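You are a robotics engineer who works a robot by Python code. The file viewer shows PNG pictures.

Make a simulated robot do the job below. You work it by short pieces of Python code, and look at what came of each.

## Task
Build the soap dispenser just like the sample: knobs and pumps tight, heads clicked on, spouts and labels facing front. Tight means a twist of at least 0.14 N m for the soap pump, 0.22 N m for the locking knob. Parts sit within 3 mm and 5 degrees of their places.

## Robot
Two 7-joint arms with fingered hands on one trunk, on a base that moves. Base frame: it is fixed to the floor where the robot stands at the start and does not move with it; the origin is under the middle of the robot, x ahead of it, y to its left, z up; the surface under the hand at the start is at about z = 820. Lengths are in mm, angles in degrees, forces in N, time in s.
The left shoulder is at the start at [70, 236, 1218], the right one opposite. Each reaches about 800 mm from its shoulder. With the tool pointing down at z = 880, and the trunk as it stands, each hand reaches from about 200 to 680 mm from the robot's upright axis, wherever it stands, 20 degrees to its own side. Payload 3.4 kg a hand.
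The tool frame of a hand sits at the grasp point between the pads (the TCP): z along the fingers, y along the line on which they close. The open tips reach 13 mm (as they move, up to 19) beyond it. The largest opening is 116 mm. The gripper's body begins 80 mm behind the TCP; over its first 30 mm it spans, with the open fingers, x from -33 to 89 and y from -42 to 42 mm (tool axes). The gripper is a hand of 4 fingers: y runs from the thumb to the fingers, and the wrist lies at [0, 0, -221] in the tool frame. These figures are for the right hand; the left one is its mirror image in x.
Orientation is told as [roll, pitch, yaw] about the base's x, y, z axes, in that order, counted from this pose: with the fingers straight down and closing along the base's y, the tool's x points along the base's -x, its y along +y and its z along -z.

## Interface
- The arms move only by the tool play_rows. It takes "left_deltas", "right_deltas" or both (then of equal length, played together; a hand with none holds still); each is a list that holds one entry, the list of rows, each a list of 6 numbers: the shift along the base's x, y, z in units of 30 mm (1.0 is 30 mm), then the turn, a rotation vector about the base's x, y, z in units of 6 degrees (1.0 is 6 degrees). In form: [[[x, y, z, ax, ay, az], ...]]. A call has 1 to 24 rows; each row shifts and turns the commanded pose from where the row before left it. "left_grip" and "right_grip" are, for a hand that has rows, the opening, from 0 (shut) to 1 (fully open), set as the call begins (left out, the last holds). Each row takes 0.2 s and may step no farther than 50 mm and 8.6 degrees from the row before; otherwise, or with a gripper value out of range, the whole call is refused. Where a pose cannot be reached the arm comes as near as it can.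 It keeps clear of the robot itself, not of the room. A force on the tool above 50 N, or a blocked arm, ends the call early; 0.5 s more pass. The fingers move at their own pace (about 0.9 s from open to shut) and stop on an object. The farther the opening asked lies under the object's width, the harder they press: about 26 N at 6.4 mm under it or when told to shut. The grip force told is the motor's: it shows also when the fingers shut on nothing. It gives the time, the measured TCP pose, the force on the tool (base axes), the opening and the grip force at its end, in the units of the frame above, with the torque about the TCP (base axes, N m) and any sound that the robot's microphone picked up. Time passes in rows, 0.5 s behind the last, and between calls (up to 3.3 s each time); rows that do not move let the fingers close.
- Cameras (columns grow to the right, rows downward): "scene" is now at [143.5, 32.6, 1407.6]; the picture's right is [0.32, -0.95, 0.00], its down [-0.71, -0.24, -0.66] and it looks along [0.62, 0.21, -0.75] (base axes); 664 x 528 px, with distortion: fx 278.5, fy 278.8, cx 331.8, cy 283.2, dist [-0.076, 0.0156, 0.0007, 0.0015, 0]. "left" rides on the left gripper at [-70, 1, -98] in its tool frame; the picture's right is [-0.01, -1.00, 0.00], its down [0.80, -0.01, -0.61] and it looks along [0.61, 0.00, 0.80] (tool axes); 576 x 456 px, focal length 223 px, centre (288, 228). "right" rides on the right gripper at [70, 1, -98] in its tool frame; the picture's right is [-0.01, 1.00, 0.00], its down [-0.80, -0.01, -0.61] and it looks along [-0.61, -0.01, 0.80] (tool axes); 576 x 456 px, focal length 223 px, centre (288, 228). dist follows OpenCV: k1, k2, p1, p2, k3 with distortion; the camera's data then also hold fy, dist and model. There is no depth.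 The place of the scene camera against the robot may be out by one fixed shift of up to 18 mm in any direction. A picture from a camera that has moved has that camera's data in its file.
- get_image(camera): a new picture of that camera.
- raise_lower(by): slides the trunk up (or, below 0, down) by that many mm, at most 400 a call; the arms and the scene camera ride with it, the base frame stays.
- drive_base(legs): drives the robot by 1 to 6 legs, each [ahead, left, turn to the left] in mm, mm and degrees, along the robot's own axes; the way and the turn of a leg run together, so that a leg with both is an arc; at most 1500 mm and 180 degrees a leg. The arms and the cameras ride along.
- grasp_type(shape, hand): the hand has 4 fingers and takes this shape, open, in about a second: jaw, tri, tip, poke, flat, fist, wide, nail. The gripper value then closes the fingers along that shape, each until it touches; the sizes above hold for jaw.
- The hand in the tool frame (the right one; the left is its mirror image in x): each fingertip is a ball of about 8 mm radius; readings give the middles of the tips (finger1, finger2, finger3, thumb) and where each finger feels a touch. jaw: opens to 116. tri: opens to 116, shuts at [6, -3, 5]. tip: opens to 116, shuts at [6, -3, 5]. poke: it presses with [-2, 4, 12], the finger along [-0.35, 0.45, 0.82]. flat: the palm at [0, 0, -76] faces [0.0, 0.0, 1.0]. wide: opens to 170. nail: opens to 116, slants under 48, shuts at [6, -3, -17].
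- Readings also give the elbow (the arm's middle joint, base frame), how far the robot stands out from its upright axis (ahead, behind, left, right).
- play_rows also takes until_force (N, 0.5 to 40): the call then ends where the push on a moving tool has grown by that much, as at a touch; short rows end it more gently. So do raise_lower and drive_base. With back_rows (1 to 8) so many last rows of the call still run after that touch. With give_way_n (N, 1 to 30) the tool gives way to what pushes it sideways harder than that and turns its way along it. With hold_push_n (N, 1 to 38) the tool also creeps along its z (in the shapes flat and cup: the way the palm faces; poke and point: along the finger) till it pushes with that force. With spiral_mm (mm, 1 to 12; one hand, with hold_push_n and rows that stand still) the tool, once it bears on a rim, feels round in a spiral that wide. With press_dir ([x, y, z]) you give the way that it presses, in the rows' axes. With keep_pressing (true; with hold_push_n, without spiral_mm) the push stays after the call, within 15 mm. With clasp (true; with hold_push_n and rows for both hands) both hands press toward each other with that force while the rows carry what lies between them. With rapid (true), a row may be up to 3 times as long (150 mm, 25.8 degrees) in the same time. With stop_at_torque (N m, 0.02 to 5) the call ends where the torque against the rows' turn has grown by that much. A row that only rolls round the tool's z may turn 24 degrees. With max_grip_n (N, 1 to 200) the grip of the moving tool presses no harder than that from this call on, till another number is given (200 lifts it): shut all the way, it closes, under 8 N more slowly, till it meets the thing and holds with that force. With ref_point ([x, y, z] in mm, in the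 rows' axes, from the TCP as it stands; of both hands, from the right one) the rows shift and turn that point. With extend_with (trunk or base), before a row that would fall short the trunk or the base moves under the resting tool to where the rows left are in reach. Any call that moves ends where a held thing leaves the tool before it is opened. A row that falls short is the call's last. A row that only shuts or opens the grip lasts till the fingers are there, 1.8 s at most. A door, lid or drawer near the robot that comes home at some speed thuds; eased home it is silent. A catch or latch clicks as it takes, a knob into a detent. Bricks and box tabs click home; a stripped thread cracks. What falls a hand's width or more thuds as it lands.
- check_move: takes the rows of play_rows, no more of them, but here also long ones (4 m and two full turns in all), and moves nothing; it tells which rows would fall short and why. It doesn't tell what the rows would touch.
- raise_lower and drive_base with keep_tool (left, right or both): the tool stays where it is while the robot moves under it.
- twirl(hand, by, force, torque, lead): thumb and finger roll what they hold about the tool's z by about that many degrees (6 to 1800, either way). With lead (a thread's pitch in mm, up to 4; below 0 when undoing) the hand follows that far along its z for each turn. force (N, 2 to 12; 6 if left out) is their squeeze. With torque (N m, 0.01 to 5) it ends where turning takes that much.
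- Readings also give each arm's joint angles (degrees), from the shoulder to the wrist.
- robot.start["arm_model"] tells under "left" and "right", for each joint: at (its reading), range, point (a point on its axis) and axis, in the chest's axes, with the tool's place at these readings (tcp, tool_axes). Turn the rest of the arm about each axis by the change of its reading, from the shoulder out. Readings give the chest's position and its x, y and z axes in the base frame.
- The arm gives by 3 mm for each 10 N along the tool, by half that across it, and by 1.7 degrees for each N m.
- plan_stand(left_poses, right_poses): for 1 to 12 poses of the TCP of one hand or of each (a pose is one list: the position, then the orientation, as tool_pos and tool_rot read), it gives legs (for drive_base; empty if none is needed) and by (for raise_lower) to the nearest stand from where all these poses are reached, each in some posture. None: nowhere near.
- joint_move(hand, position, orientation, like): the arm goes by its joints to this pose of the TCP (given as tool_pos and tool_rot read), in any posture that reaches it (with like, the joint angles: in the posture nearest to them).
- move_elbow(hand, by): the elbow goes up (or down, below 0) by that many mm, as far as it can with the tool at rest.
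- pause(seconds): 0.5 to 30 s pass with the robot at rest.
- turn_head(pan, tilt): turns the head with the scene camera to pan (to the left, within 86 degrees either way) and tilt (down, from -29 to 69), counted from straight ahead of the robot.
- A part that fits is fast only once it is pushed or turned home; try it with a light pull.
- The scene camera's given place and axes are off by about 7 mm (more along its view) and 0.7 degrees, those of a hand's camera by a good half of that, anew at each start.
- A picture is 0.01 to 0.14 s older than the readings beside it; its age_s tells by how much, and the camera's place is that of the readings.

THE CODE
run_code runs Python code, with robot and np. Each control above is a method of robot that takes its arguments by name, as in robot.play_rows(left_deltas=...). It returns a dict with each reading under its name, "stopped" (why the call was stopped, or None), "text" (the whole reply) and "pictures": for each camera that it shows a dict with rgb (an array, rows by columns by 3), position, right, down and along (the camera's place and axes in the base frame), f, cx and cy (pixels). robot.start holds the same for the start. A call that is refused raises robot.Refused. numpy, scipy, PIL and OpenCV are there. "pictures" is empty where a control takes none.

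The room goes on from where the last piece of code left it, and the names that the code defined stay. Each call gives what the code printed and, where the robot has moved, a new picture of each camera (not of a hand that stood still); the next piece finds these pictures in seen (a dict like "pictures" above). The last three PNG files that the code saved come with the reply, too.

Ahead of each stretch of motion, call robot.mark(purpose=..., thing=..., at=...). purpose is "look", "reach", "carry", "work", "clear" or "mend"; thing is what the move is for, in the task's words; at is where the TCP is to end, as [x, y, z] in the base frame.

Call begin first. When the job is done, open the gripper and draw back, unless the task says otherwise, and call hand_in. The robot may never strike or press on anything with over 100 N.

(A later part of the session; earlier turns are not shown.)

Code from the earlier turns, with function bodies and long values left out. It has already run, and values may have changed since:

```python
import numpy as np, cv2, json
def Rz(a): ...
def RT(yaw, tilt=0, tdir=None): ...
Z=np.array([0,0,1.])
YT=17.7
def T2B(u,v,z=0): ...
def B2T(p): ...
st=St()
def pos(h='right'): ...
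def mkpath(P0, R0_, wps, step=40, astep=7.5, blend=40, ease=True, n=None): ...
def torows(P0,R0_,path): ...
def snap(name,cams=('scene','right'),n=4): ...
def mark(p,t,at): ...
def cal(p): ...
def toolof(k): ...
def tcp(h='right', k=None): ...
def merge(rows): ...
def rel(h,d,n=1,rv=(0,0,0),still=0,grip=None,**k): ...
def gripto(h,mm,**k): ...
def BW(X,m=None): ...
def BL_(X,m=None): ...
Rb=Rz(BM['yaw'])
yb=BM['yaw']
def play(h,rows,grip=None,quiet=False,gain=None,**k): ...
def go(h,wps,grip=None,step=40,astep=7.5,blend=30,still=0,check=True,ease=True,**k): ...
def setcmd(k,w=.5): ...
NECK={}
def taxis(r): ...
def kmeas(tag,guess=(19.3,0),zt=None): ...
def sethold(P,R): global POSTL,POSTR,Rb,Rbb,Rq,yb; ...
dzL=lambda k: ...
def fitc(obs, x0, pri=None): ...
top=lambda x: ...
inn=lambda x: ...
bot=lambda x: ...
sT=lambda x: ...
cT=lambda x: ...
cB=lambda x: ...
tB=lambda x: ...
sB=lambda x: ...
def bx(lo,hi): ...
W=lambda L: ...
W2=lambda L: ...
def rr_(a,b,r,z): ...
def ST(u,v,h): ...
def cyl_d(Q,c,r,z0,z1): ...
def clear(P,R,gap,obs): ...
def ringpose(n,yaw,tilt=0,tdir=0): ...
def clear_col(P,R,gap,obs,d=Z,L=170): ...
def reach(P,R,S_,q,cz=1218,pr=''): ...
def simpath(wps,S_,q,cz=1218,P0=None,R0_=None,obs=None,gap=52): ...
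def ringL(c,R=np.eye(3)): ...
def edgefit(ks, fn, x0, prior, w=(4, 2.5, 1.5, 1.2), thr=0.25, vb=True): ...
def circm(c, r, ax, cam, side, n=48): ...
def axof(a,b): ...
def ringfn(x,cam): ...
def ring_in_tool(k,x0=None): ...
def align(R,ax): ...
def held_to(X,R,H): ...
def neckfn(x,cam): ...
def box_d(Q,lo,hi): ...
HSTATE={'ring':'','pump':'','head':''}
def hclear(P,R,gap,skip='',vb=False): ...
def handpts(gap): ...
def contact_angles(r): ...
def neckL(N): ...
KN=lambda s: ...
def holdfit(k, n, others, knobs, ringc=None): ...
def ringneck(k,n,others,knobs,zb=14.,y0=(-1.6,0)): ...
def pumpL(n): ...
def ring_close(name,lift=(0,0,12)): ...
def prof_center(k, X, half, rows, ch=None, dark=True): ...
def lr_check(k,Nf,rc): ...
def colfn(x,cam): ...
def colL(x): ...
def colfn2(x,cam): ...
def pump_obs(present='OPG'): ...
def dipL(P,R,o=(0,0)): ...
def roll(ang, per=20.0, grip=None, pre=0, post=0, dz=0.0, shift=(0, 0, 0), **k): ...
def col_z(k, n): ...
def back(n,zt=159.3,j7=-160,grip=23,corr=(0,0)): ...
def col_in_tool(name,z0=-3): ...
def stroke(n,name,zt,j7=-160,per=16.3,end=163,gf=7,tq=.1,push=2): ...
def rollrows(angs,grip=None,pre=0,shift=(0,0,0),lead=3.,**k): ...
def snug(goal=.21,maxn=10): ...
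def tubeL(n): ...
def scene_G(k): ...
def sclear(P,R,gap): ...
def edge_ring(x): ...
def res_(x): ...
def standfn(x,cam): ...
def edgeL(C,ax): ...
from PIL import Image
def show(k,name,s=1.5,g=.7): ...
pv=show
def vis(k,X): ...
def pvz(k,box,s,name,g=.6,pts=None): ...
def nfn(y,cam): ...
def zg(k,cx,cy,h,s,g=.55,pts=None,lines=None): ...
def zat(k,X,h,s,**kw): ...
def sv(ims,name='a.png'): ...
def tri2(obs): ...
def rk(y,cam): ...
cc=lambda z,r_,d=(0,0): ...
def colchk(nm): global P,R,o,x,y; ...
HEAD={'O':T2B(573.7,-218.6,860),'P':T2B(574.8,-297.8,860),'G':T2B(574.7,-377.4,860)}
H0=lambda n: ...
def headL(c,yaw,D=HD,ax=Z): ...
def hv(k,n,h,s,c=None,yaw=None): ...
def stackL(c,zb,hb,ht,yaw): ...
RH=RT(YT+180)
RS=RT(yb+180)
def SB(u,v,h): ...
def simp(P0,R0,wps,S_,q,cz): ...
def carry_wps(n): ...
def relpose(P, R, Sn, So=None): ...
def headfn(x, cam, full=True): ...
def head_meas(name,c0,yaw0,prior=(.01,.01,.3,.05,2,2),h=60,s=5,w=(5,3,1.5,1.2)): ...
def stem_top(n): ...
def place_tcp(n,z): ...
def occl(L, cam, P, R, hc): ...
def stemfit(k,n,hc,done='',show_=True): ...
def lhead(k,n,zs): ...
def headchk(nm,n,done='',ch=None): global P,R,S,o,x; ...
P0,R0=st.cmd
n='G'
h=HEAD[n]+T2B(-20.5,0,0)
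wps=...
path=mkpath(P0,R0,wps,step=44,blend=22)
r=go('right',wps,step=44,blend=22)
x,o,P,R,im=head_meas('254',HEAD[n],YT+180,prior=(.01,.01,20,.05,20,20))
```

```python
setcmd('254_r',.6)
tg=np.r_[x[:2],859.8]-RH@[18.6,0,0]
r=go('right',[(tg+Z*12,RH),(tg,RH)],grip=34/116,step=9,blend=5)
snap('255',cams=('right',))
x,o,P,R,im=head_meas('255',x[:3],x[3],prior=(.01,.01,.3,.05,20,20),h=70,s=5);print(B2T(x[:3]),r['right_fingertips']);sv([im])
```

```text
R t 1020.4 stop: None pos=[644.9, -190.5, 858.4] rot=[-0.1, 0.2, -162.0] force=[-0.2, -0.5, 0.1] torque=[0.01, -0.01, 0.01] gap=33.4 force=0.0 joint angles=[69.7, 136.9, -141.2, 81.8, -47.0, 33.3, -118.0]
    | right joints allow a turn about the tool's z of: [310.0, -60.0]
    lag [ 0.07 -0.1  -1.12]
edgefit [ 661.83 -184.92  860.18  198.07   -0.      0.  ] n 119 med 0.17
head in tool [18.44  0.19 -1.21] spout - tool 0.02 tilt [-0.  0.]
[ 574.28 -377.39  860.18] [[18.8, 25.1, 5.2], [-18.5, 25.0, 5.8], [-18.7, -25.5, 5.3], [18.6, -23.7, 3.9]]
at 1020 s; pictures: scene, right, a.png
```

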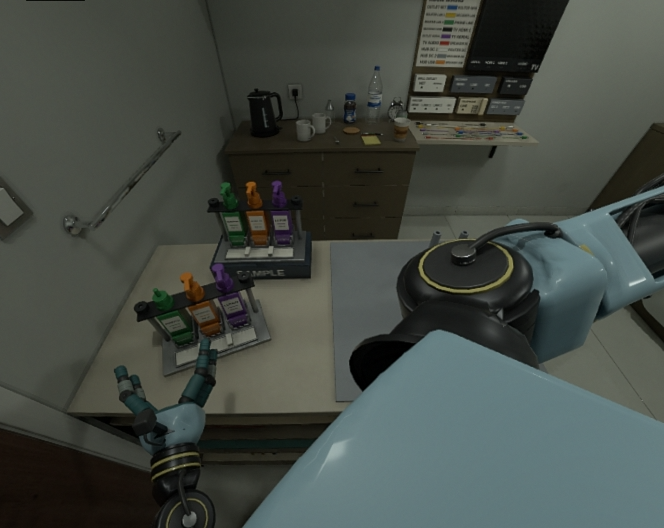

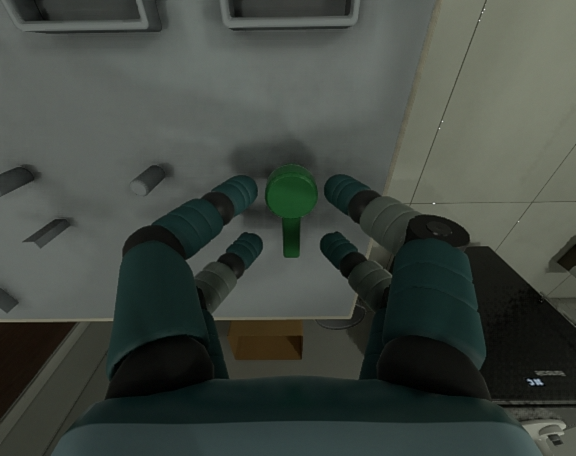

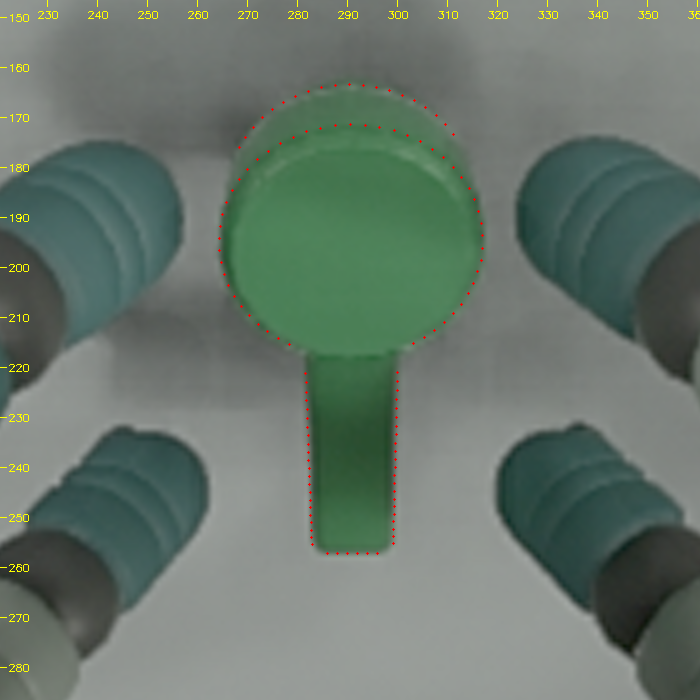

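```python
r=play('right',[[0,0,.9/30,0,0,0]]+[[0]*6]*5,grip=0,max_grip_n=7)
print(r['right_fingertips'])
snap('256',cams=('right',))
x,o,P,R,im=head_meas('256',x[:3],x[3],prior=(.01,.01,.3,.05,1,1),h=70,s=5,w=(2.5,1.5,1.2));print(B2T(x[:3]));sv([im])
HIT=o.copy();P0,R0=st.cmd
def routeG(u0=720,zm=985):
    return [(P0+Z*45,RH),(T2B(690,-215,930),RH),(T2B(u0,10,zm),RT(yb+165)),(T2B(690,215,1072),RT(yb+176)),(place_tcp('G',1074)+Rb@[0,-30,0],RS),(place_tcp('G',1040),RS)]
for u0,zm in((720,985),(740,960)):
    wps=routeG(u0,zm);path=mkpath(P0,R0,wps+[(place_tcp('G',1015),RS)],step=42,blend=22)
    t=robot.check_move(right_deltas=[merge(torows(P0,R0,path))])
    print(len(path),t['text'][:400]);print(min(sclear(P,R,20) for P,R in path),min(clear(P,R,20,pump_obs('')) for P,R in path),[BL_(P).round().tolist() for P,R in path[-8:]])
```

```text
R t 1022.2 stop: None pos=[647.0, -189.9, 859.5] rot=[-0.1, 0.2, -162.0] force=[-0.2, -0.3, 0.3] torque=[-0.02, -0.01, -0.02] gap=17.7 force=6.9 joint angles=[69.4, 136.9, -140.8, 81.9, -47.0, 33.4, -117.9]
    | left_mean force: [-0.15, -0.03, -0.03]
    | right_mean force: [0.17, -0.11, 0.3]
    | right_touch: [[17.1, 12.1, 3.4], [-18.7, 5.0, 3.7], [-19.4, -5.5, 5.0], [18.7, -13.1, 4.7]]
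    | right joints allow a turn about the tool's z of: [320.0, -60.0]
    lag [ 2.01  0.43 -0.81]
[[18.7, 18.1, 3.8], [-19.1, 11.2, 3.7], [-19.5, -11.6, 3.8], [18.7, -18.7, 3.8]]
edgefit [ 661.05 -184.93  859.29  198.16   -0.49   -0.37] n 120 med 0.22
head in tool [15.84 -0.25  0.26] spout - tool 0.13 tilt [-0.5 -0.4]
[ 573.53 -377.15  859.29]
26 every row is in reach
right fingertips at the last pose, as now bent (base frame): [[436.0, 612.0, 1012.0], [402.0, 594.0, 1012.0], [389.0, 611.0, 1012.0], [413.0, 641.0, 1012.0]]
(np.float64(76.2), 'sbottles') 59.51565217745102 [[-5.0, -156.0, 240.0], [-7.0, -116.0, 240.0], [-9.0, -76.0, 240.0], [-12.0, -35.0, 241.0], [-14.0, 5.0, 241.0], [-16.0, 44.0, 233.0], [-16.0, 67.0, 200.0], [-16.0, 68.0, 182.0]]
26 every row is in reach
right fingertips at the last pose, as now bent (base frame): [[437.0, 612.0, 1012.0], [403.0, 594.0, 1012.0], [389.0, 611.0, 1012.0], [413.0, 641.0, 1012.0]]
(np.float64(62.7), 'sbottles') 57.700950136288995 [[-5.0, -160.0, 240.0], [-7.0, -119.0, 240.0], [-9.0, -78.0, 240.0], [-12.0, -37.0, 241.0], [-14.0, 4.0, 241.0], [-16.0, 43.0, 233.0], [-16.0, 67.0, 200.0], [-16.0, 68.0, 182.0]]
at 1022 s; pictures: scene, right, a.png
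```

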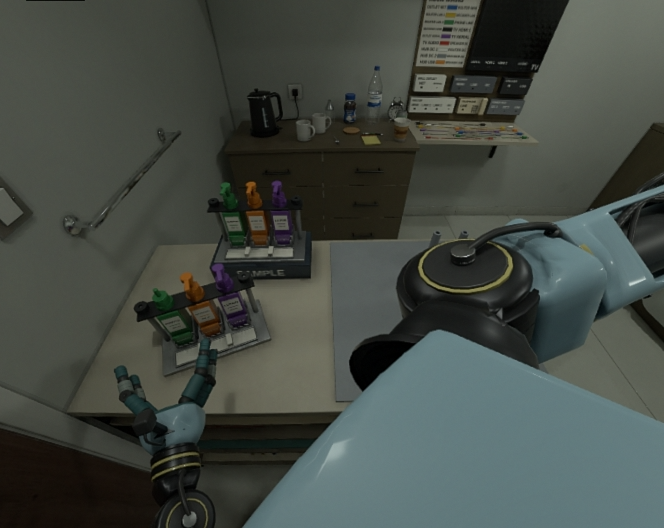

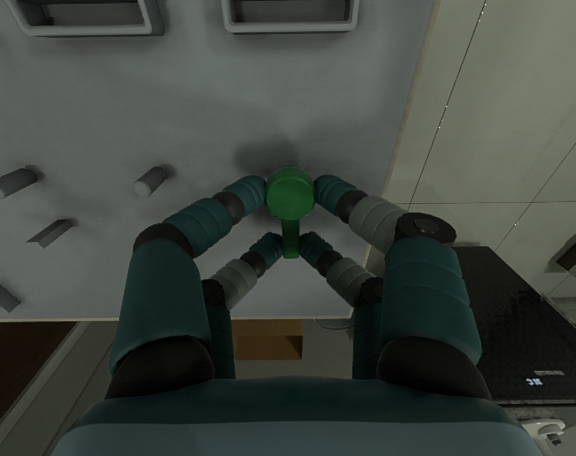

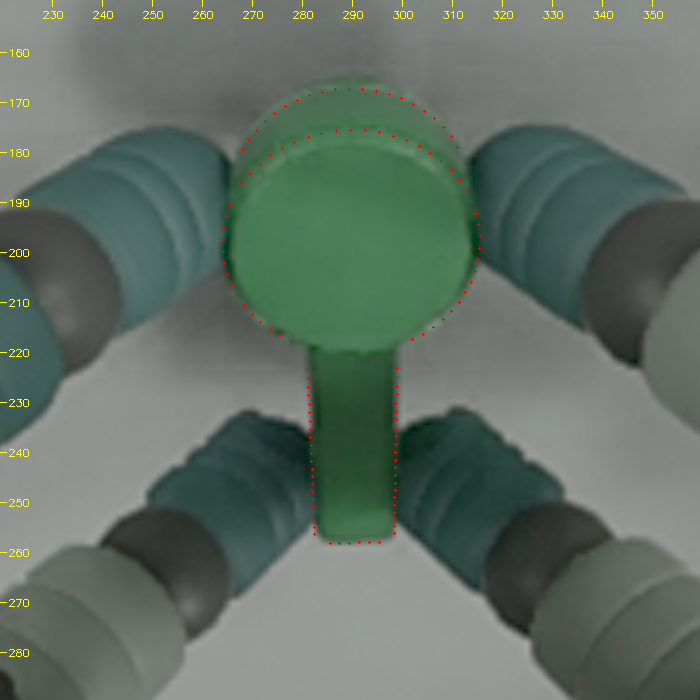

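```python
r=gripto('right',29)
snap('257',cams=('right',),n=2)
x,o,P,R,im=head_meas('257',x[:3],x[3],prior=(.01,.01,.3,.05,20,20),h=70,s=5)
d=R@[(o[0]-18.5)*.75,o[1]*.5,0];print(d)
r=rel('right',d,n=1)
snap('258',cams=('right',),n=3)
x,o,P,R,im=head_meas('258',x[:3],x[3],prior=(.01,.01,.3,.05,20,20),h=70,s=5);sv([im])
```

```text
R t 1023.3 stop: None pos=[646.9, -189.8, 859.6] rot=[-0.1, 0.2, -162.0] force=[-1.1, -0.4, -1.8] torque=[0.02, -0.01, 0.04] gap=28.9 force=0.0 joint angles=[69.4, 136.9, -140.8, 81.9, -47.0, 33.4, -117.9]
    | left_mean force: [-0.14, -0.13, 0.17]
    | right_mean force: [-0.06, -0.13, -0.12]
    | right joints allow a turn about the tool's z of: [320.0, -60.0]
    lag [ 1.9   0.53 -0.71]
edgefit [ 660.87 -184.96  858.24  198.59   -0.     -0.  ] n 121 med 0.15
head in tool [15.74 -0.14  1.41] spout - tool 0.54 tilt [-0. -0.]
[-1.99 -0.58 -0.01]
R t 1024.1 stop: None pos=[644.4, -191.4, 861.0] rot=[-0.1, 0.2, -162.0] force=[0.6, -0.6, 0.4] torque=[0.0, 0.0, 0.01] gap=29.1 force=0.0 joint angles=[69.3, 137.3, -140.9, 82.3, -47.1, 33.3, -118.1]
    | right joints allow a turn about the tool's z of: [320.0, -60.0]
    lag [ 0.86 -0.98  0.25]
edgefit [ 659.71 -186.6   858.48  198.63   -0.     -0.  ] n 121 med 0.13
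head in tool [18.31 -0.29  1.65] spout - tool 0.6 tilt [-0. -0.]
at 1024 s; pictures: scene, right, a.png
```

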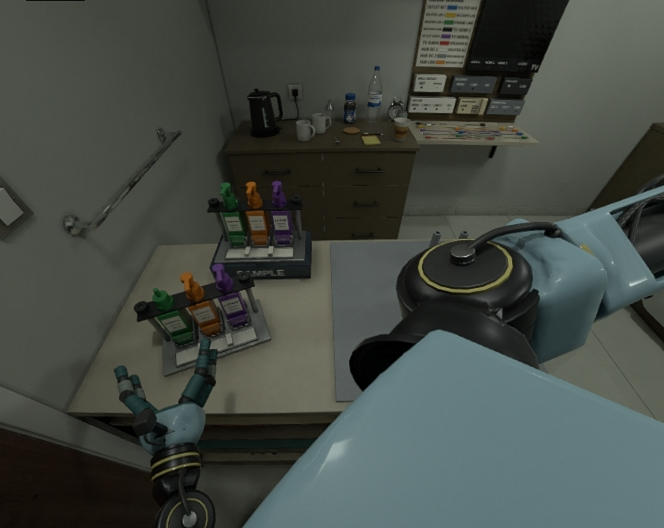

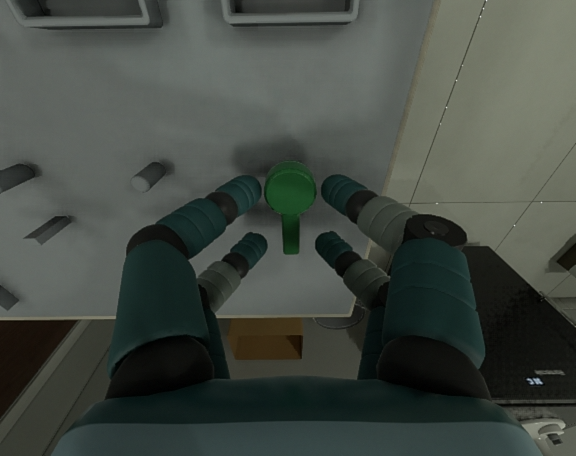

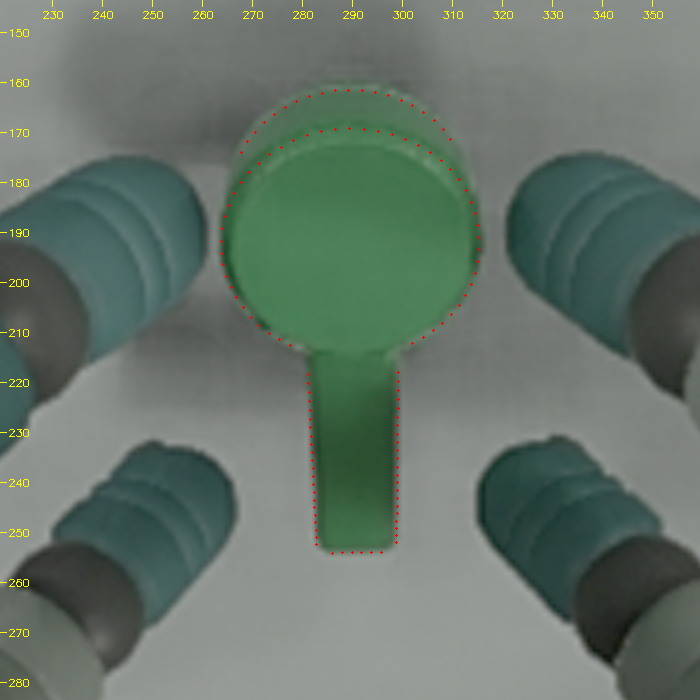

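```python
r=play('right',[[0]*6]*4,grip=0,max_grip_n=7)
print(r['right_fingertips'])
snap('259',cams=('right',))
x,o,P,R,im=head_meas('259',x[:3],x[3],prior=(.01,.01,.3,.05,1,1),h=70,s=5,w=(2.5,1.5,1.2))
assert abs(o[0]-18.5)<1.3 and -1.5<o[2]<1.6 and len([t for t in r['right_touch'] if t])==4
HIT=o.copy()
mark('carry','green head',place_tcp('G',1022))
P0,R0=st.cmd
r=go('right',[(P0+Z*28,RH)],step=11)
snap('260',cams=('right',),n=2);P,R=toolof('260_r')
x,o,P,R,im=head_meas('260',P+R@HIT,x[3],prior=(.01,.01,.3,.05,1,1),h=70,s=5,w=(2.5,1.5,1.2))
assert np.linalg.norm(o-HIT)<1.6 and len([t for t in r['right_touch'] if t])>=3
wps=routeG(735,965)
r=go('right',wps,step=28,blend=25)
print(r['right_fingertips'])
headchk('261','G','OP')
```

```text
R t 1025.4 stop: None pos=[644.5, -191.5, 860.9] rot=[-0.1, 0.2, -162.0] force=[0.3, -0.1, -0.6] torque=[0.01, -0.02, 0.02] gap=18.7 force=7.0 joint angles=[69.3, 137.3, -140.9, 82.2, -47.1, 33.3, -118.1]
    | left_mean force: [-0.13, -0.07, 0.14]
    | right_mean force: [0.03, -0.08, 0.3]
    | right_touch: [[20.2, 13.3, 3.9], [-18.8, 4.7, 4.9], [-19.0, -4.9, 5.1], [17.9, -12.7, 3.9]]
    | right joints allow a turn about the tool's z of: [320.0, -60.0]
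    lag [ 0.66 -0.79  0.07]
[[18.8, 19.1, 4.2], [-19.1, 11.1, 5.8], [-19.2, -11.1, 4.4], [18.5, -18.9, 3.4]]
edgefit [ 659.95 -186.93  858.81  198.02   -0.37    0.01] n 118 med 0.20
head in tool [18.41 -0.12  1.23] spout - tool -0.0 tilt [-0.4  0. ]
R t 1026.6 stop: None pos=[642.0, -192.9, 888.3] rot=[0.0, 0.0, -162.4] force=[0.3, 0.3, -0.1] torque=[0.01, -0.01, 0.0] gap=18.8 force=6.5 joint angles=[63.9, 140.0, -136.2, 85.8, -46.5, 35.1, -117.7]
    | right_touch: [[19.4, 12.6, 4.2], [-18.9, 5.0, 5.0], [-19.3, -5.2, 4.6], [19.8, -13.1, 4.2]]
    | right joints allow a turn about the tool's z of: [360.0, -60.0]
    lag [-0.77 -1.46 -0.1 ]
edgefit [ 659.69 -186.21  887.08  199.36   -0.45    4.49] n 117 med 0.24
head in tool [18.71 -0.9   1.23] spout - tool 1.86 tilt [-0.5  4.5]
R t 1035.7 stop: None pos=[405.8, 613.2, 1039.9] rot=[0.1, -0.3, -141.0] force=[0.4, 0.1, 0.3] torque=[0.0, -0.01, 0.03] gap=18.7 force=6.8 joint angles=[73.8, 23.7, -61.1, 58.2, -114.6, 100.2, -23.9]
    | right_touch: [[20.6, 13.0, 3.4], [-19.7, 5.1, 5.7], [-19.4, -6.1, 4.3], [20.1, -13.2, 3.8]]
    | right joints allow a turn about the tool's z of: [210.0, -150.0]
    lag [-2.54 -0.53  0.15]
[[19.0, 20.0, 3.9], [-18.7, 10.5, 5.3], [-19.7, -11.2, 5.2], [18.7, -17.3, 2.9]]
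edgefit [ 421.29  626.93 1040.02  218.71    0.64    0.07] n 114 med 0.17
head in tool [20.66  0.1   0.32] spout - tool -0.27 tilt [0.6 0.1]
edgefit [-0.8   1.18 -0.14  0.22  0.16  1.26] n 90 med 0.27
stem - head (a,b,z) [ -0.86   1.   -28.36]
head top over stem top 28.4 (np.float64(-1.95), np.float64(8.29)) (np.float64(-1.35), np.float64(6.87))
at 1036 s; pictures: scene, right, a.png
```

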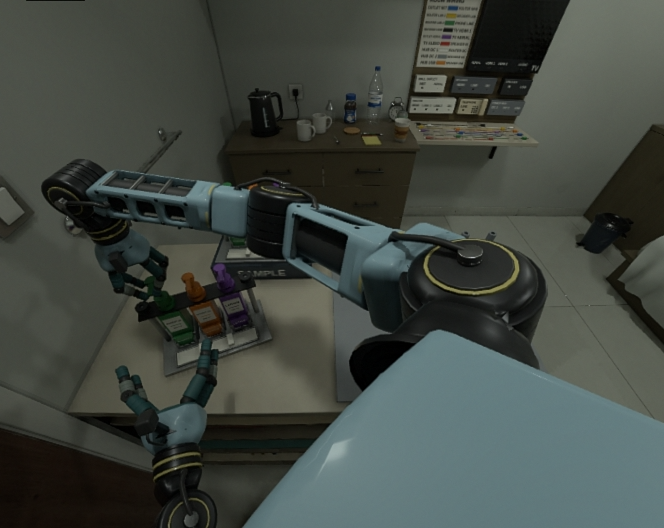

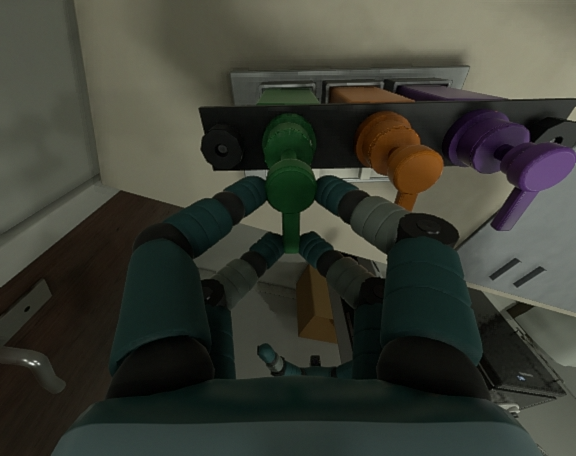

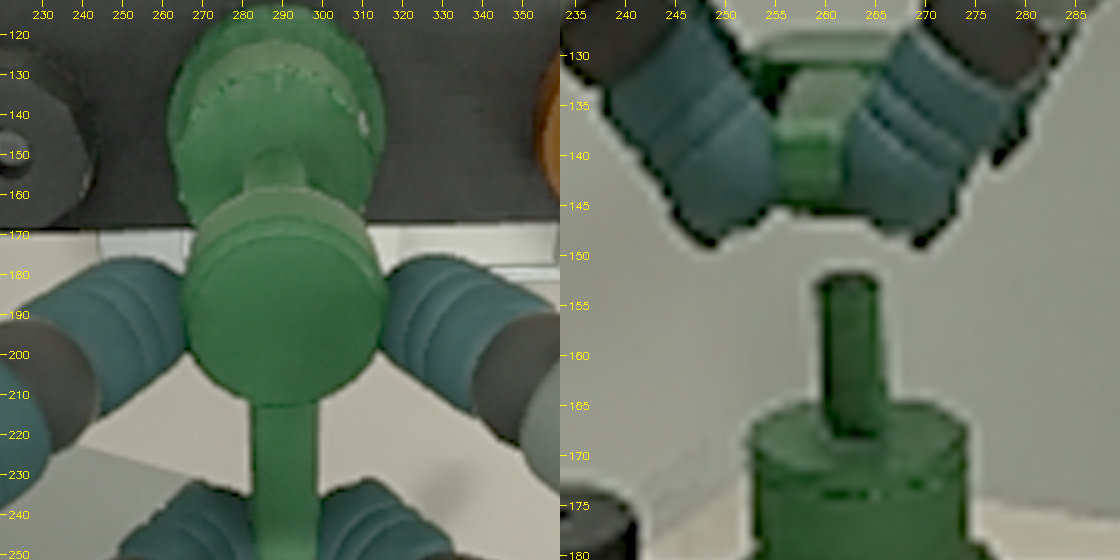

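```python
HIT=o.copy()
z=x[2]-stem_top('G')[2]
print(prof_center('261_l',stem_top('G'),4.7,[-4,-7,-10]),prof_center('261_l',stem_top('G')+Rb@[-39,0,0],17,[z-13,z-12,z-11]))
d=Rb@[-.8,.8,0]
r=rel('right',d-Z*4.8,n=2)
headchk('262','G','OP')
z=x[2]-stem_top('G')[2]
print(prof_center('262_l',stem_top('G'),4.7,[-7,-10,-13]),prof_center('262_l',stem_top('G')+Rb@[-39,0,0],19,[z-11,z-10,z-9]))
```

```text
(np.float64(-0.61), np.float64(9.0)) (np.float64(-0.74), np.float64(29.15))
R t 1036.5 stop: None pos=[406.1, 613.7, 1035.2] rot=[0.0, -0.2, -141.1] force=[0.2, 0.4, 0.1] torque=[-0.01, 0.01, -0.02] gap=18.7 force=6.3 joint angles=[73.3, 23.7, -61.2, 58.2, -114.8, 99.6, -23.9]
    | right_touch: [[20.2, 13.2, 4.7], [-18.6, 5.0, 5.1], [-18.8, -5.3, 5.3], [20.2, -12.4, 3.9]]
    | right joints allow a turn about the tool's z of: [210.0, -150.0]
    lag [-0.89 -0.54 -0.21]
edgefit [ 421.33  626.51 1034.61  218.77    0.4     0.02] n 116 med 0.20
head in tool [20.72  0.1   0.22] spout - tool -0.23 tilt [0.4 0. ]
edgefit [-0.62 -0.03 -0.4   0.18  0.48  0.88] n 88 med 0.21
stem - head (a,b,z) [ -0.07  -0.23 -23.22]
head top over stem top 23.2 (np.float64(-1.43), np.float64(8.63)) (np.float64(-0.55), np.float64(6.48))
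(np.float64(-0.31), np.float64(8.99)) (np.float64(0.04), np.float64(32.24))
at 1037 s; pictures: scene, right, a.png
```

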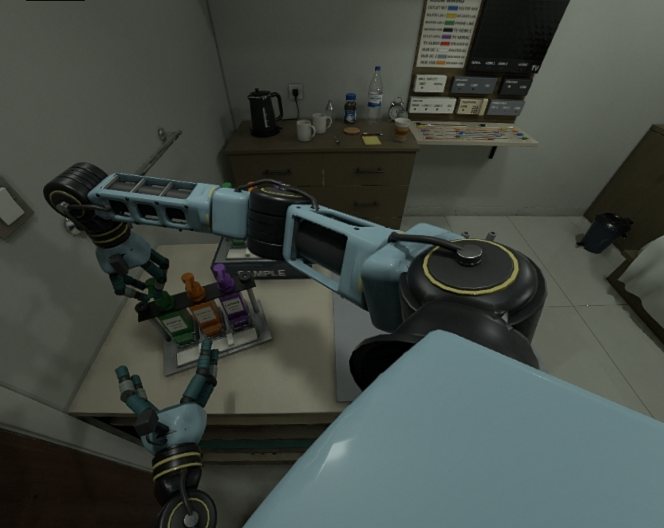

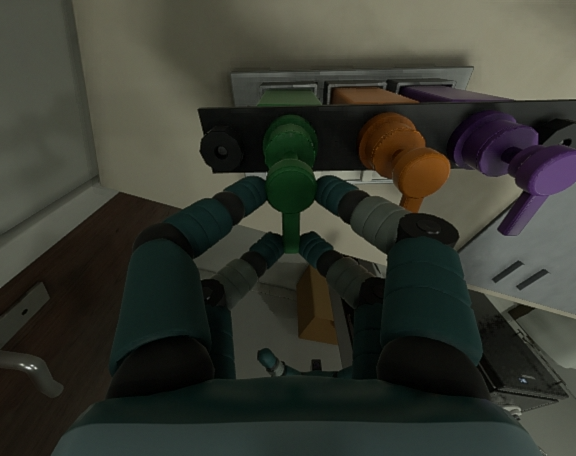

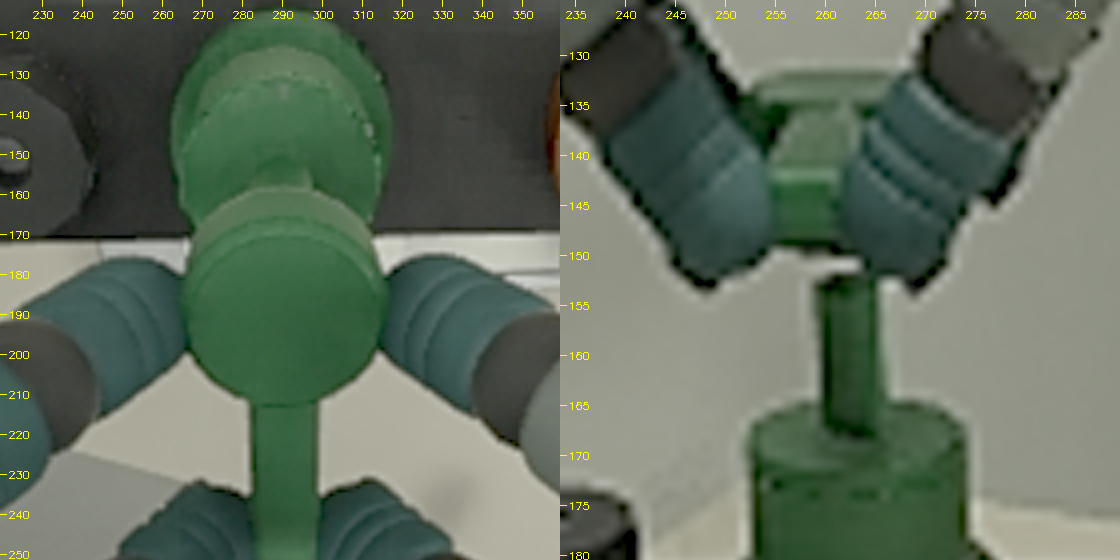

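```python
rows=[np.r_[(Rb@[0,-.2,-2.2])/30,0,0,0].tolist()]+[[0,0,-2.2/30,0,0,0]]*5
r=play('right',rows,until_force=3)
print(BL_(pos()),r['right_fingertips'])
headchk('263','G','OP')
```

```text
R t 1038.2 stop: stopped in row 6 (right hand): the force on the tool changed by as much as was asked; the commanded pose now lies on the row's line, as far along as the tool got pos=[406.4, 612.9, 1028.8] rot=[0.0, -0.1, -140.9] force=[-0.6, 0.2, 0.3] torque=[0.01, -0.01, 0.03] gap=18.7 force=6.8 joint angles=[72.7, 23.9, -61.5, 58.2, -114.9, 98.7, -24.0]
    | right_touch: [[20.5, 12.9, 4.5], [-18.8, 4.8, 4.7], [-18.8, -5.5, 5.1], [20.4, -13.2, 3.8]]
    | right joints allow a turn about the tool's z of: [210.0, -150.0]
    | stopped in row 6 (right hand): the force on the tool changed by as much as was asked; the commanded pose now lies on the row's line, as far along as the tool got
[-20.73  68.65 196.01] [[19.0, 20.0, 3.9], [-18.7, 10.5, 5.3], [-19.7, -11.2, 5.2], [18.7, -17.3, 2.9]]
edgefit [ 422.4   626.04 1026.75  218.73    0.07   -0.14] n 116 med 0.18
head in tool [20.68  0.12 -0.01] spout - tool -0.24 tilt [ 0.1 -0.1]
edgefit [ 0.63 -0.4   0.34  0.32  0.49  0.77] n 66 med 0.27
stem - head (a,b,z) [  0.48   0.33 -14.62]
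head top over stem top 14.6 (np.float64(-1.98), np.float64(7.33)) (np.float64(-1.09), np.float64(7.25))
at 1038 s; pictures: scene, right, a.png
```

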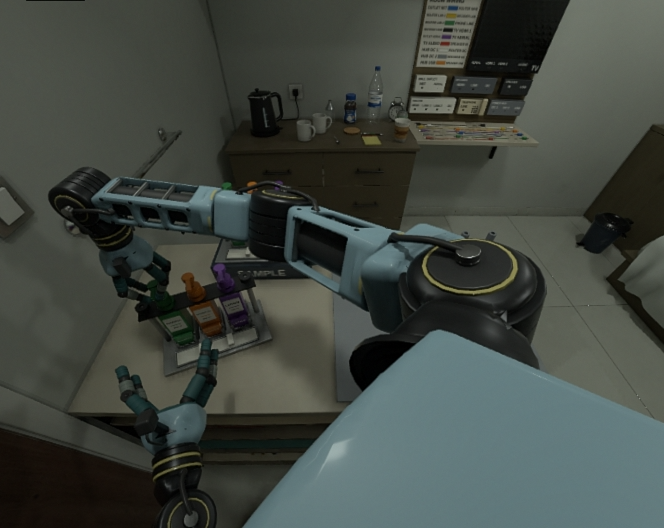

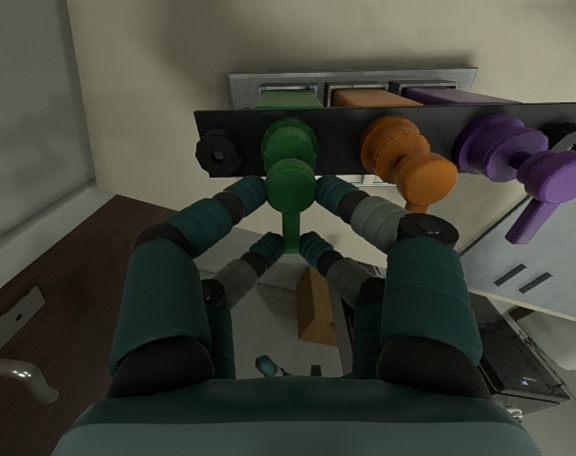

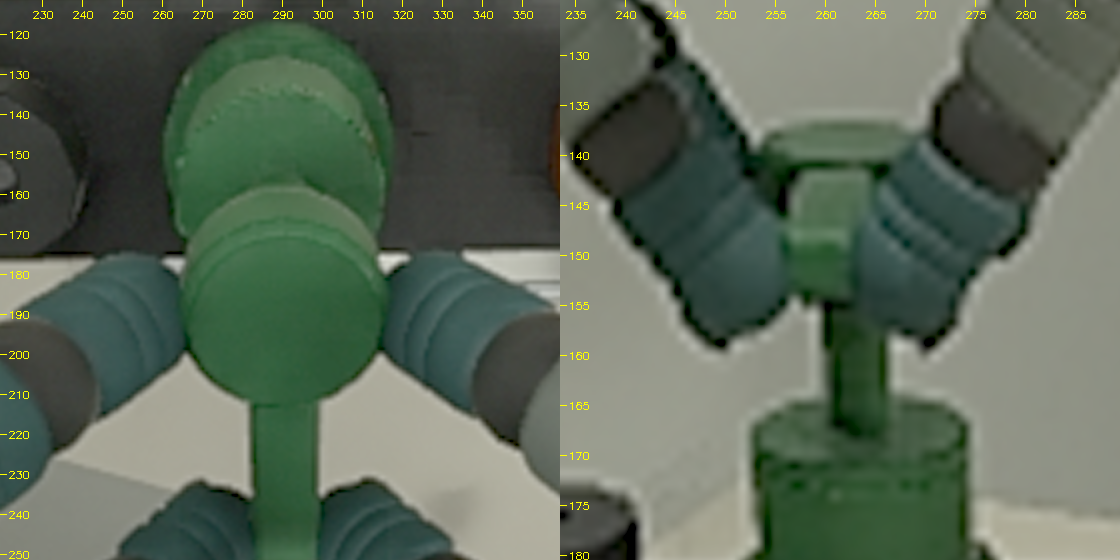

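```python
mark('work','green head',pos()-Z*6)
r=play('right',[[0]*6]+[[0,0,-1.5/30,0,0,0]]*8,grip=0,max_grip_n=18,until_force=16)
print(BL_(pos()),r['right_fingertips'])
headchk('264','G','OP')
```

```text
R t 1040.7 stop: None pos=[406.4, 613.4, 1020.1] rot=[-0.1, 0.4, -141.0] force=[-1.4, -0.3, 10.6] torque=[0.13, -0.15, 0.0] gap=20.0 force=18.5 joint angles=[72.0, 23.6, -62.0, 57.8, -115.4, 97.4, -24.1]
    | right_touch: [[20.0, 12.1, 3.1], [-19.4, 4.9, 3.8], [-18.4, -4.9, 3.6], [19.5, -12.7, 2.7]]
    | right joints allow a turn about the tool's z of: [210.0, -150.0]
    | heard: snap
    lag [-0.8  -0.11  3.83]
[-20.41  69.04 187.31] [[19.0, 17.7, 2.4], [-19.6, 10.4, 4.1], [-19.3, -10.1, 3.7], [18.6, -16.5, 1.8]]
edgefit [ 420.94  625.19 1021.23  218.82   -1.79   -2.26] n 118 med 0.16
head in tool [20.72  0.26 -1.99] spout - tool -0.04 tilt [-1.8 -2.3]
edgefit [ 0.37 -0.74  0.52  0.59  0.23  1.35] n 57 med 0.18
stem - head (a,b,z) [ 1.31  0.31 -8.91]
head top over stem top 8.9 (np.float64(-2.36), np.float64(9.38)) (np.float64(0.1), np.float64(6.13))
at 1041 s; pictures: scene, right, a.png
```

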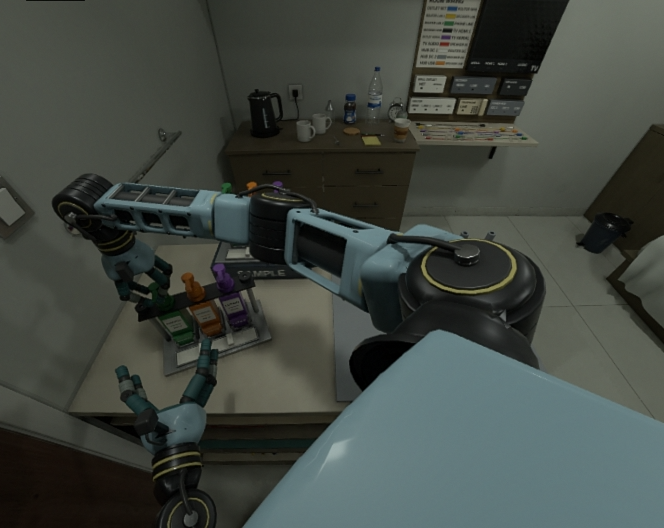

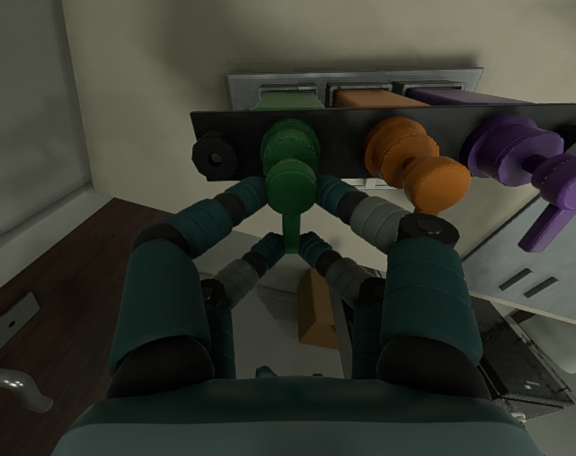

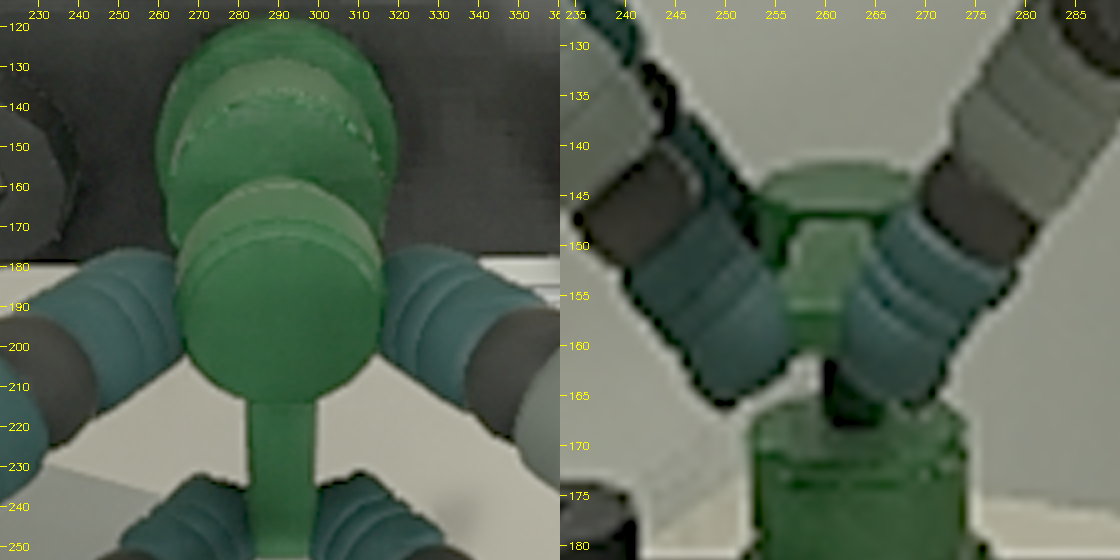

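```python
r=play('right',[[0,0,2.9/30,0,0,0]]*3+[[0]*6]*3)
print(BL_(pos()),r['right_fingertips'])
headchk('265','G','OP')
```

```text
R t 1042.1 stop: None pos=[407.5, 613.5, 1023.1] rot=[-0.1, -0.2, -141.1] force=[-0.9, 0.3, -5.0] torque=[-0.06, 0.11, 0.0] gap=18.8 force=17.7 joint angles=[72.3, 23.9, -61.8, 58.1, -114.8, 98.2, -24.1]
    | left_mean force: [-0.09, -0.05, -0.13]
    | right_mean force: [-0.07, 0.07, -4.4]
    | right_touch: [[20.6, 13.5, 4.0], [-19.3, 5.0, 3.9], [-19.8, -4.8, 4.1], [19.6, -12.4, 2.5]]
    | right joints allow a turn about the tool's z of: [210.0, -150.0]
    lag [ 0.68  0.84 -1.54]
[-19.49  68.42 190.31] [[19.0, 17.8, 4.3], [-19.6, 10.4, 4.1], [-19.3, -10.1, 3.7], [19.3, -17.9, 2.8]]
edgefit [ 422.91  627.23 1022.55  218.71    1.09    0.02] n 118 med 0.19
head in tool [20.95  0.18  0.08] spout - tool -0.24 tilt [1.1 0. ]
edgefit [3.08 0.25 2.39 1.31 0.4  0.92] n 57 med 0.17
stem - head (a,b,z) [ 0.5   0.51 -8.38]
head top over stem top 8.4 (np.float64(-3.25), np.float64(7.9)) (np.float64(-1.77), np.float64(5.39))
at 1042 s; pictures: scene, a.png
```

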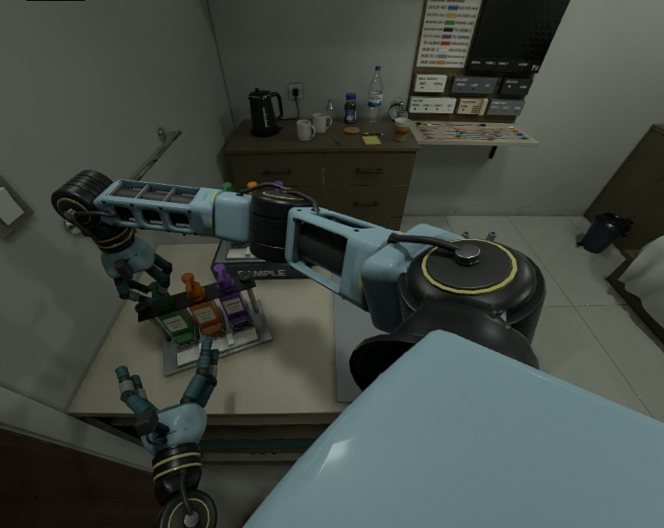

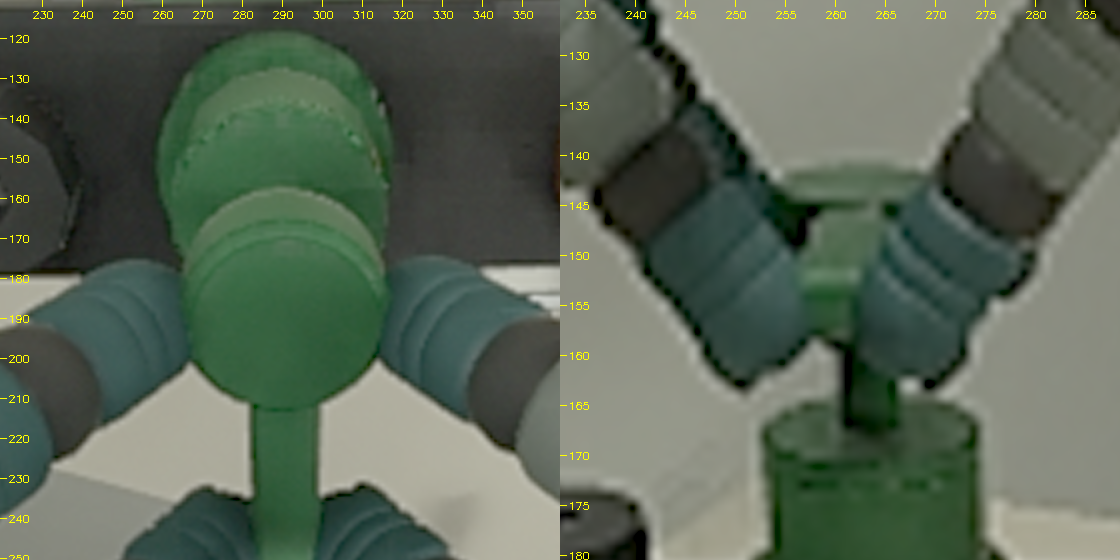

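```python
Pv=BW([-45,0,0])*[1,1,0]+Z*1125
mark('clear','green head',Pv)
r=play('right',[[0,0,-2.3/30,0,0,0],[0]*6],grip=42/116)
assert not r.get('right_touch'),r.get('right_touch')
HSTATE['head']='OPG'
st.cmd=tcp();P0,R0=st.cmd
wps=[(P0+Z*55,R0),(Pv,RS)]
r=go('right',wps,grip=1.0,step=22,blend=20) if False else go('right',[(P0+Z*40,R0)],step=20)
r=go('right',[(P0+Z*62,R0),(Pv,RS)],grip=1.0,step=22,blend=20)
snap('266',cams=('right','left','scene'),n=8)
pv('266_r','a.png',s=2,g=.6);pv('266_l','b.png',s=2,g=.75)
```

```text
R t 1043.1 stop: None pos=[407.7, 613.2, 1023.5] rot=[0.0, -0.1, -141.1] force=[-1.0, 0.2, 0.3] torque=[0.03, 0.01, -0.04] gap=45.1 force=0.1 joint angles=[72.3, 23.9, -61.8, 57.9, -114.9, 98.1, -24.2]
    | right joints allow a turn about the tool's z of: [210.0, -150.0]
    lag [1.05 0.32 1.31]
R t 1044.2 stop: None pos=[407.3, 614.8, 1061.8] rot=[-0.1, 0.0, -141.1] force=[-0.4, 0.6, 0.4] torque=[-0.02, 0.01, 0.05] gap=42.4 force=0.0 joint angles=[76.1, 23.8, -61.1, 58.1, -113.5, 102.0, -23.9]
    | right joints allow a turn about the tool's z of: [210.0, -150.0]
    lag [-0.34  1.23 -2.43]
R t 1045.8 stop: None pos=[429.8, 543.1, 1124.4] rot=[-0.1, -0.2, -140.5] force=[0.0, -0.3, 0.3] torque=[-0.03, -0.03, 0.04] gap=116.0 force=0.1 joint angles=[82.0, 41.9, -66.6, 82.4, -98.5, 106.8, -14.8]
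    | right joints allow a turn about the tool's z of: [190.0, -150.0]
    lag [-1.51 -1.42 -0.91]
at 1046 s; pictures: scene, right, a.png, b.png
```

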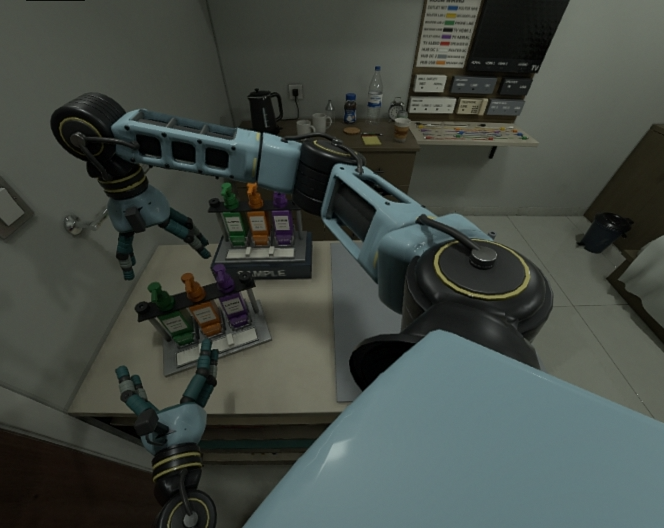

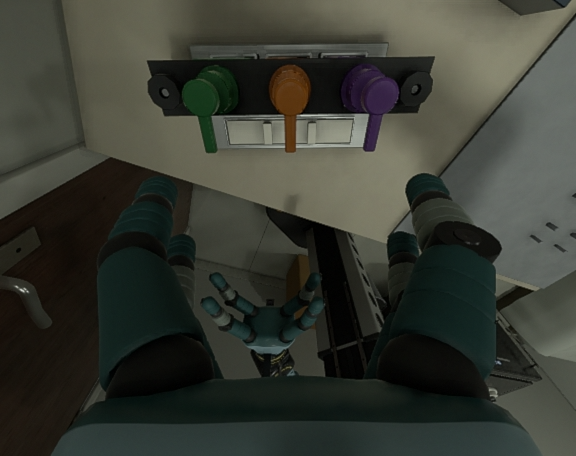

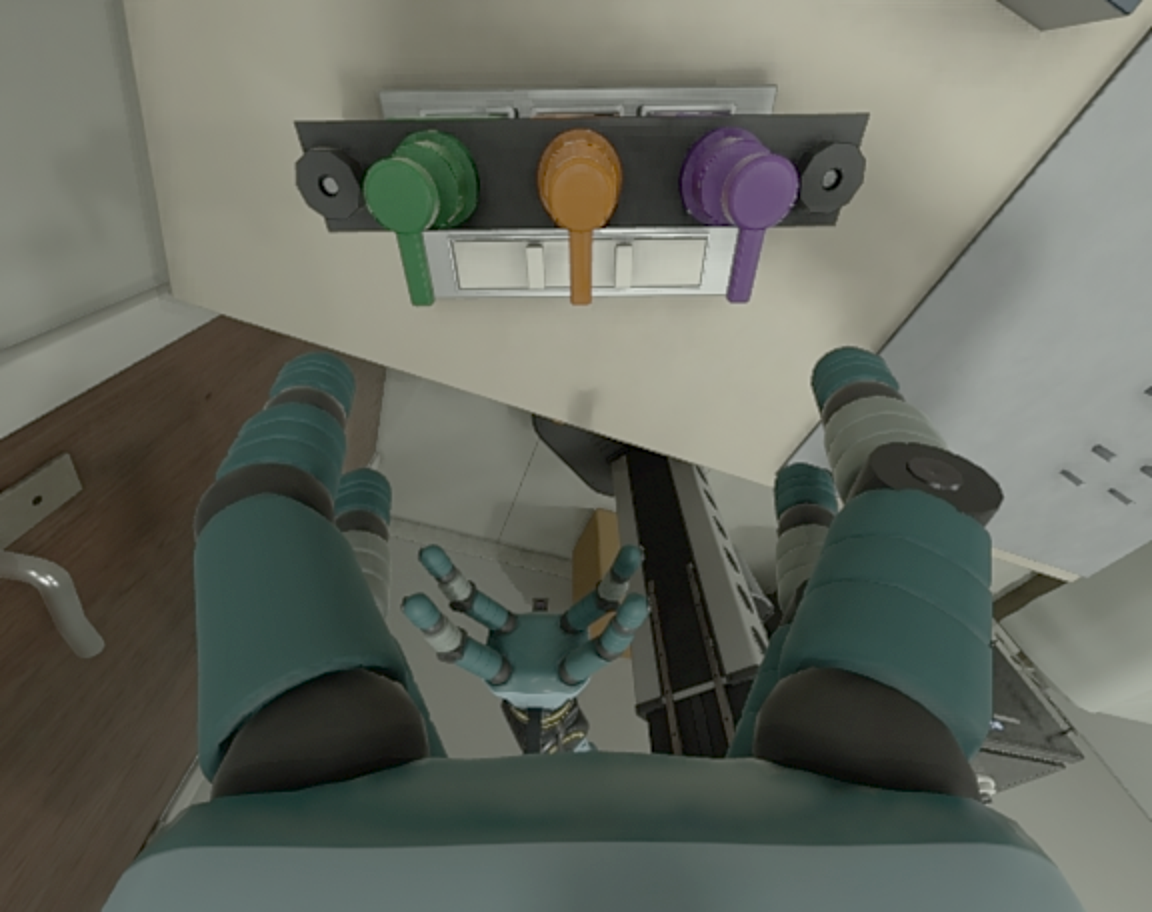

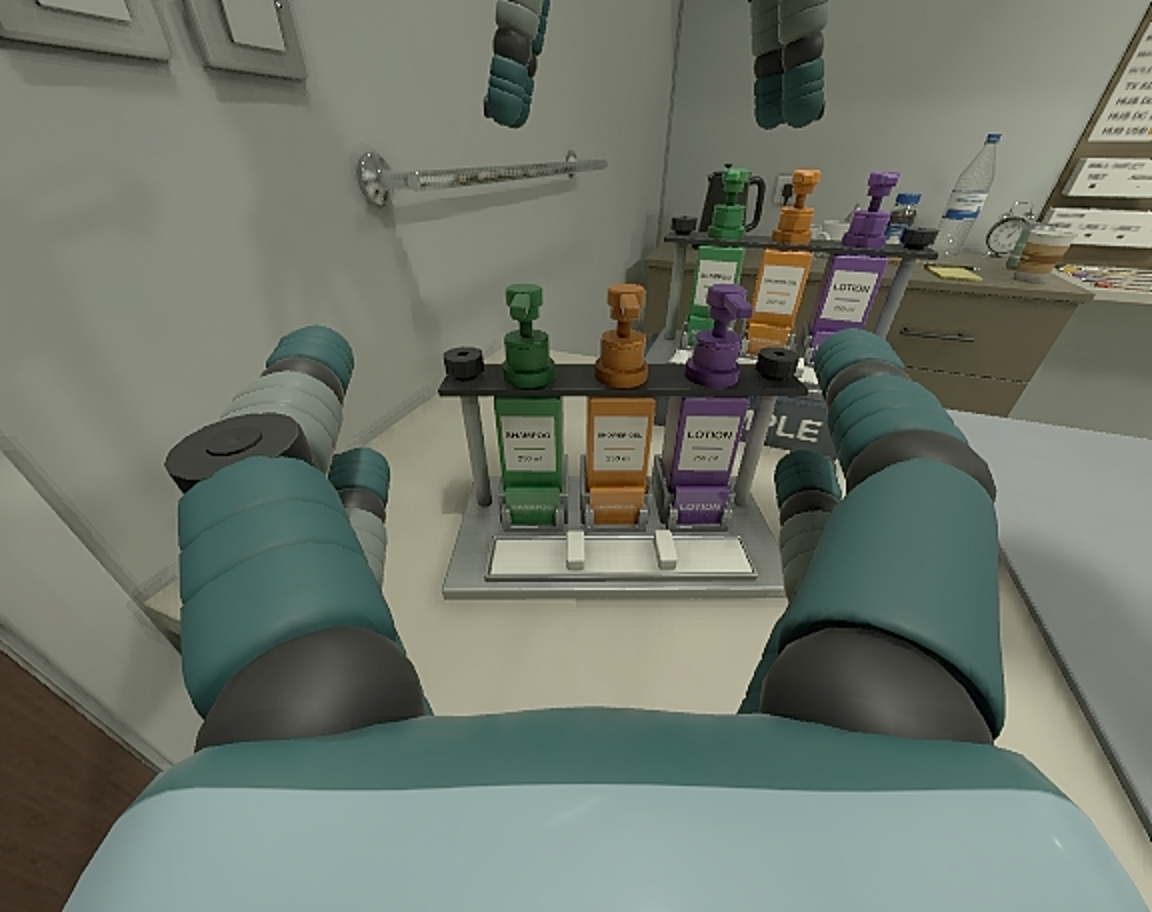

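```python
k='266_r'
def kfn(y,cam):
    B0=BW([0,0,0]);T=lambda X:B0+Rz(y[3])@(X-B0)+Rb@y[:3]
    return [circm(T(KN(s)),4.5,Z,cam,0,24) for s in(-1,1)]
y=edgefit(k,kfn,np.zeros(4),[.05,.05,.3,.05],w=(4,2.5,1.5,1.2))
B0=BW([0,0,0]);pts=[]
for n in 'GOP':
    c0=B0+Rz(y[3])@(BW([NECK[n][0],NECK[n][1],189])-B0)+Rb@y[:3]
    xh=edgefit([k,'266_l'][:1],headfn,np.r_[c0,yb+180,0,0],[.01,.01,1,.02,3,3],w=(2.5,1.5,1.2),vb=False)
    loc=((Rz(-y[3])@(xh[:3]-B0-Rb@y[:3]))@Rb)
    print(n,'head top',loc.round(1),'spout off front %.1f deg'%(xh[3]-(yb+180+y[3])))
    pts.append(np.vstack([L[m] for L,m in headfn(xh,cal(k))]))
a=zg(k,290,105,160,4,g=.55,pts=np.vstack(pts))[380:900]
Image.fromarray(a).save('a.png')
Image.fromarray(zg('266_l',315,215,105,6,g=.75)).save('b.png')
Image.fromarray(zg('262_r',340,110,150,4,g=.5)[340:800]).save('c.png')
```

```text
edgefit [-0.57 -1.18 -0.82 -0.25] n 42 med 0.22
G head top [  1.3  63.2 209.1] spout off front -0.5 deg
O head top [ -0.7   0.2 190.3] spout off front -0.5 deg
P head top [  0.6 -67.4 196.4] spout off front -1.4 deg
at 1046 s; pictures: a.png, b.png, c.png
```

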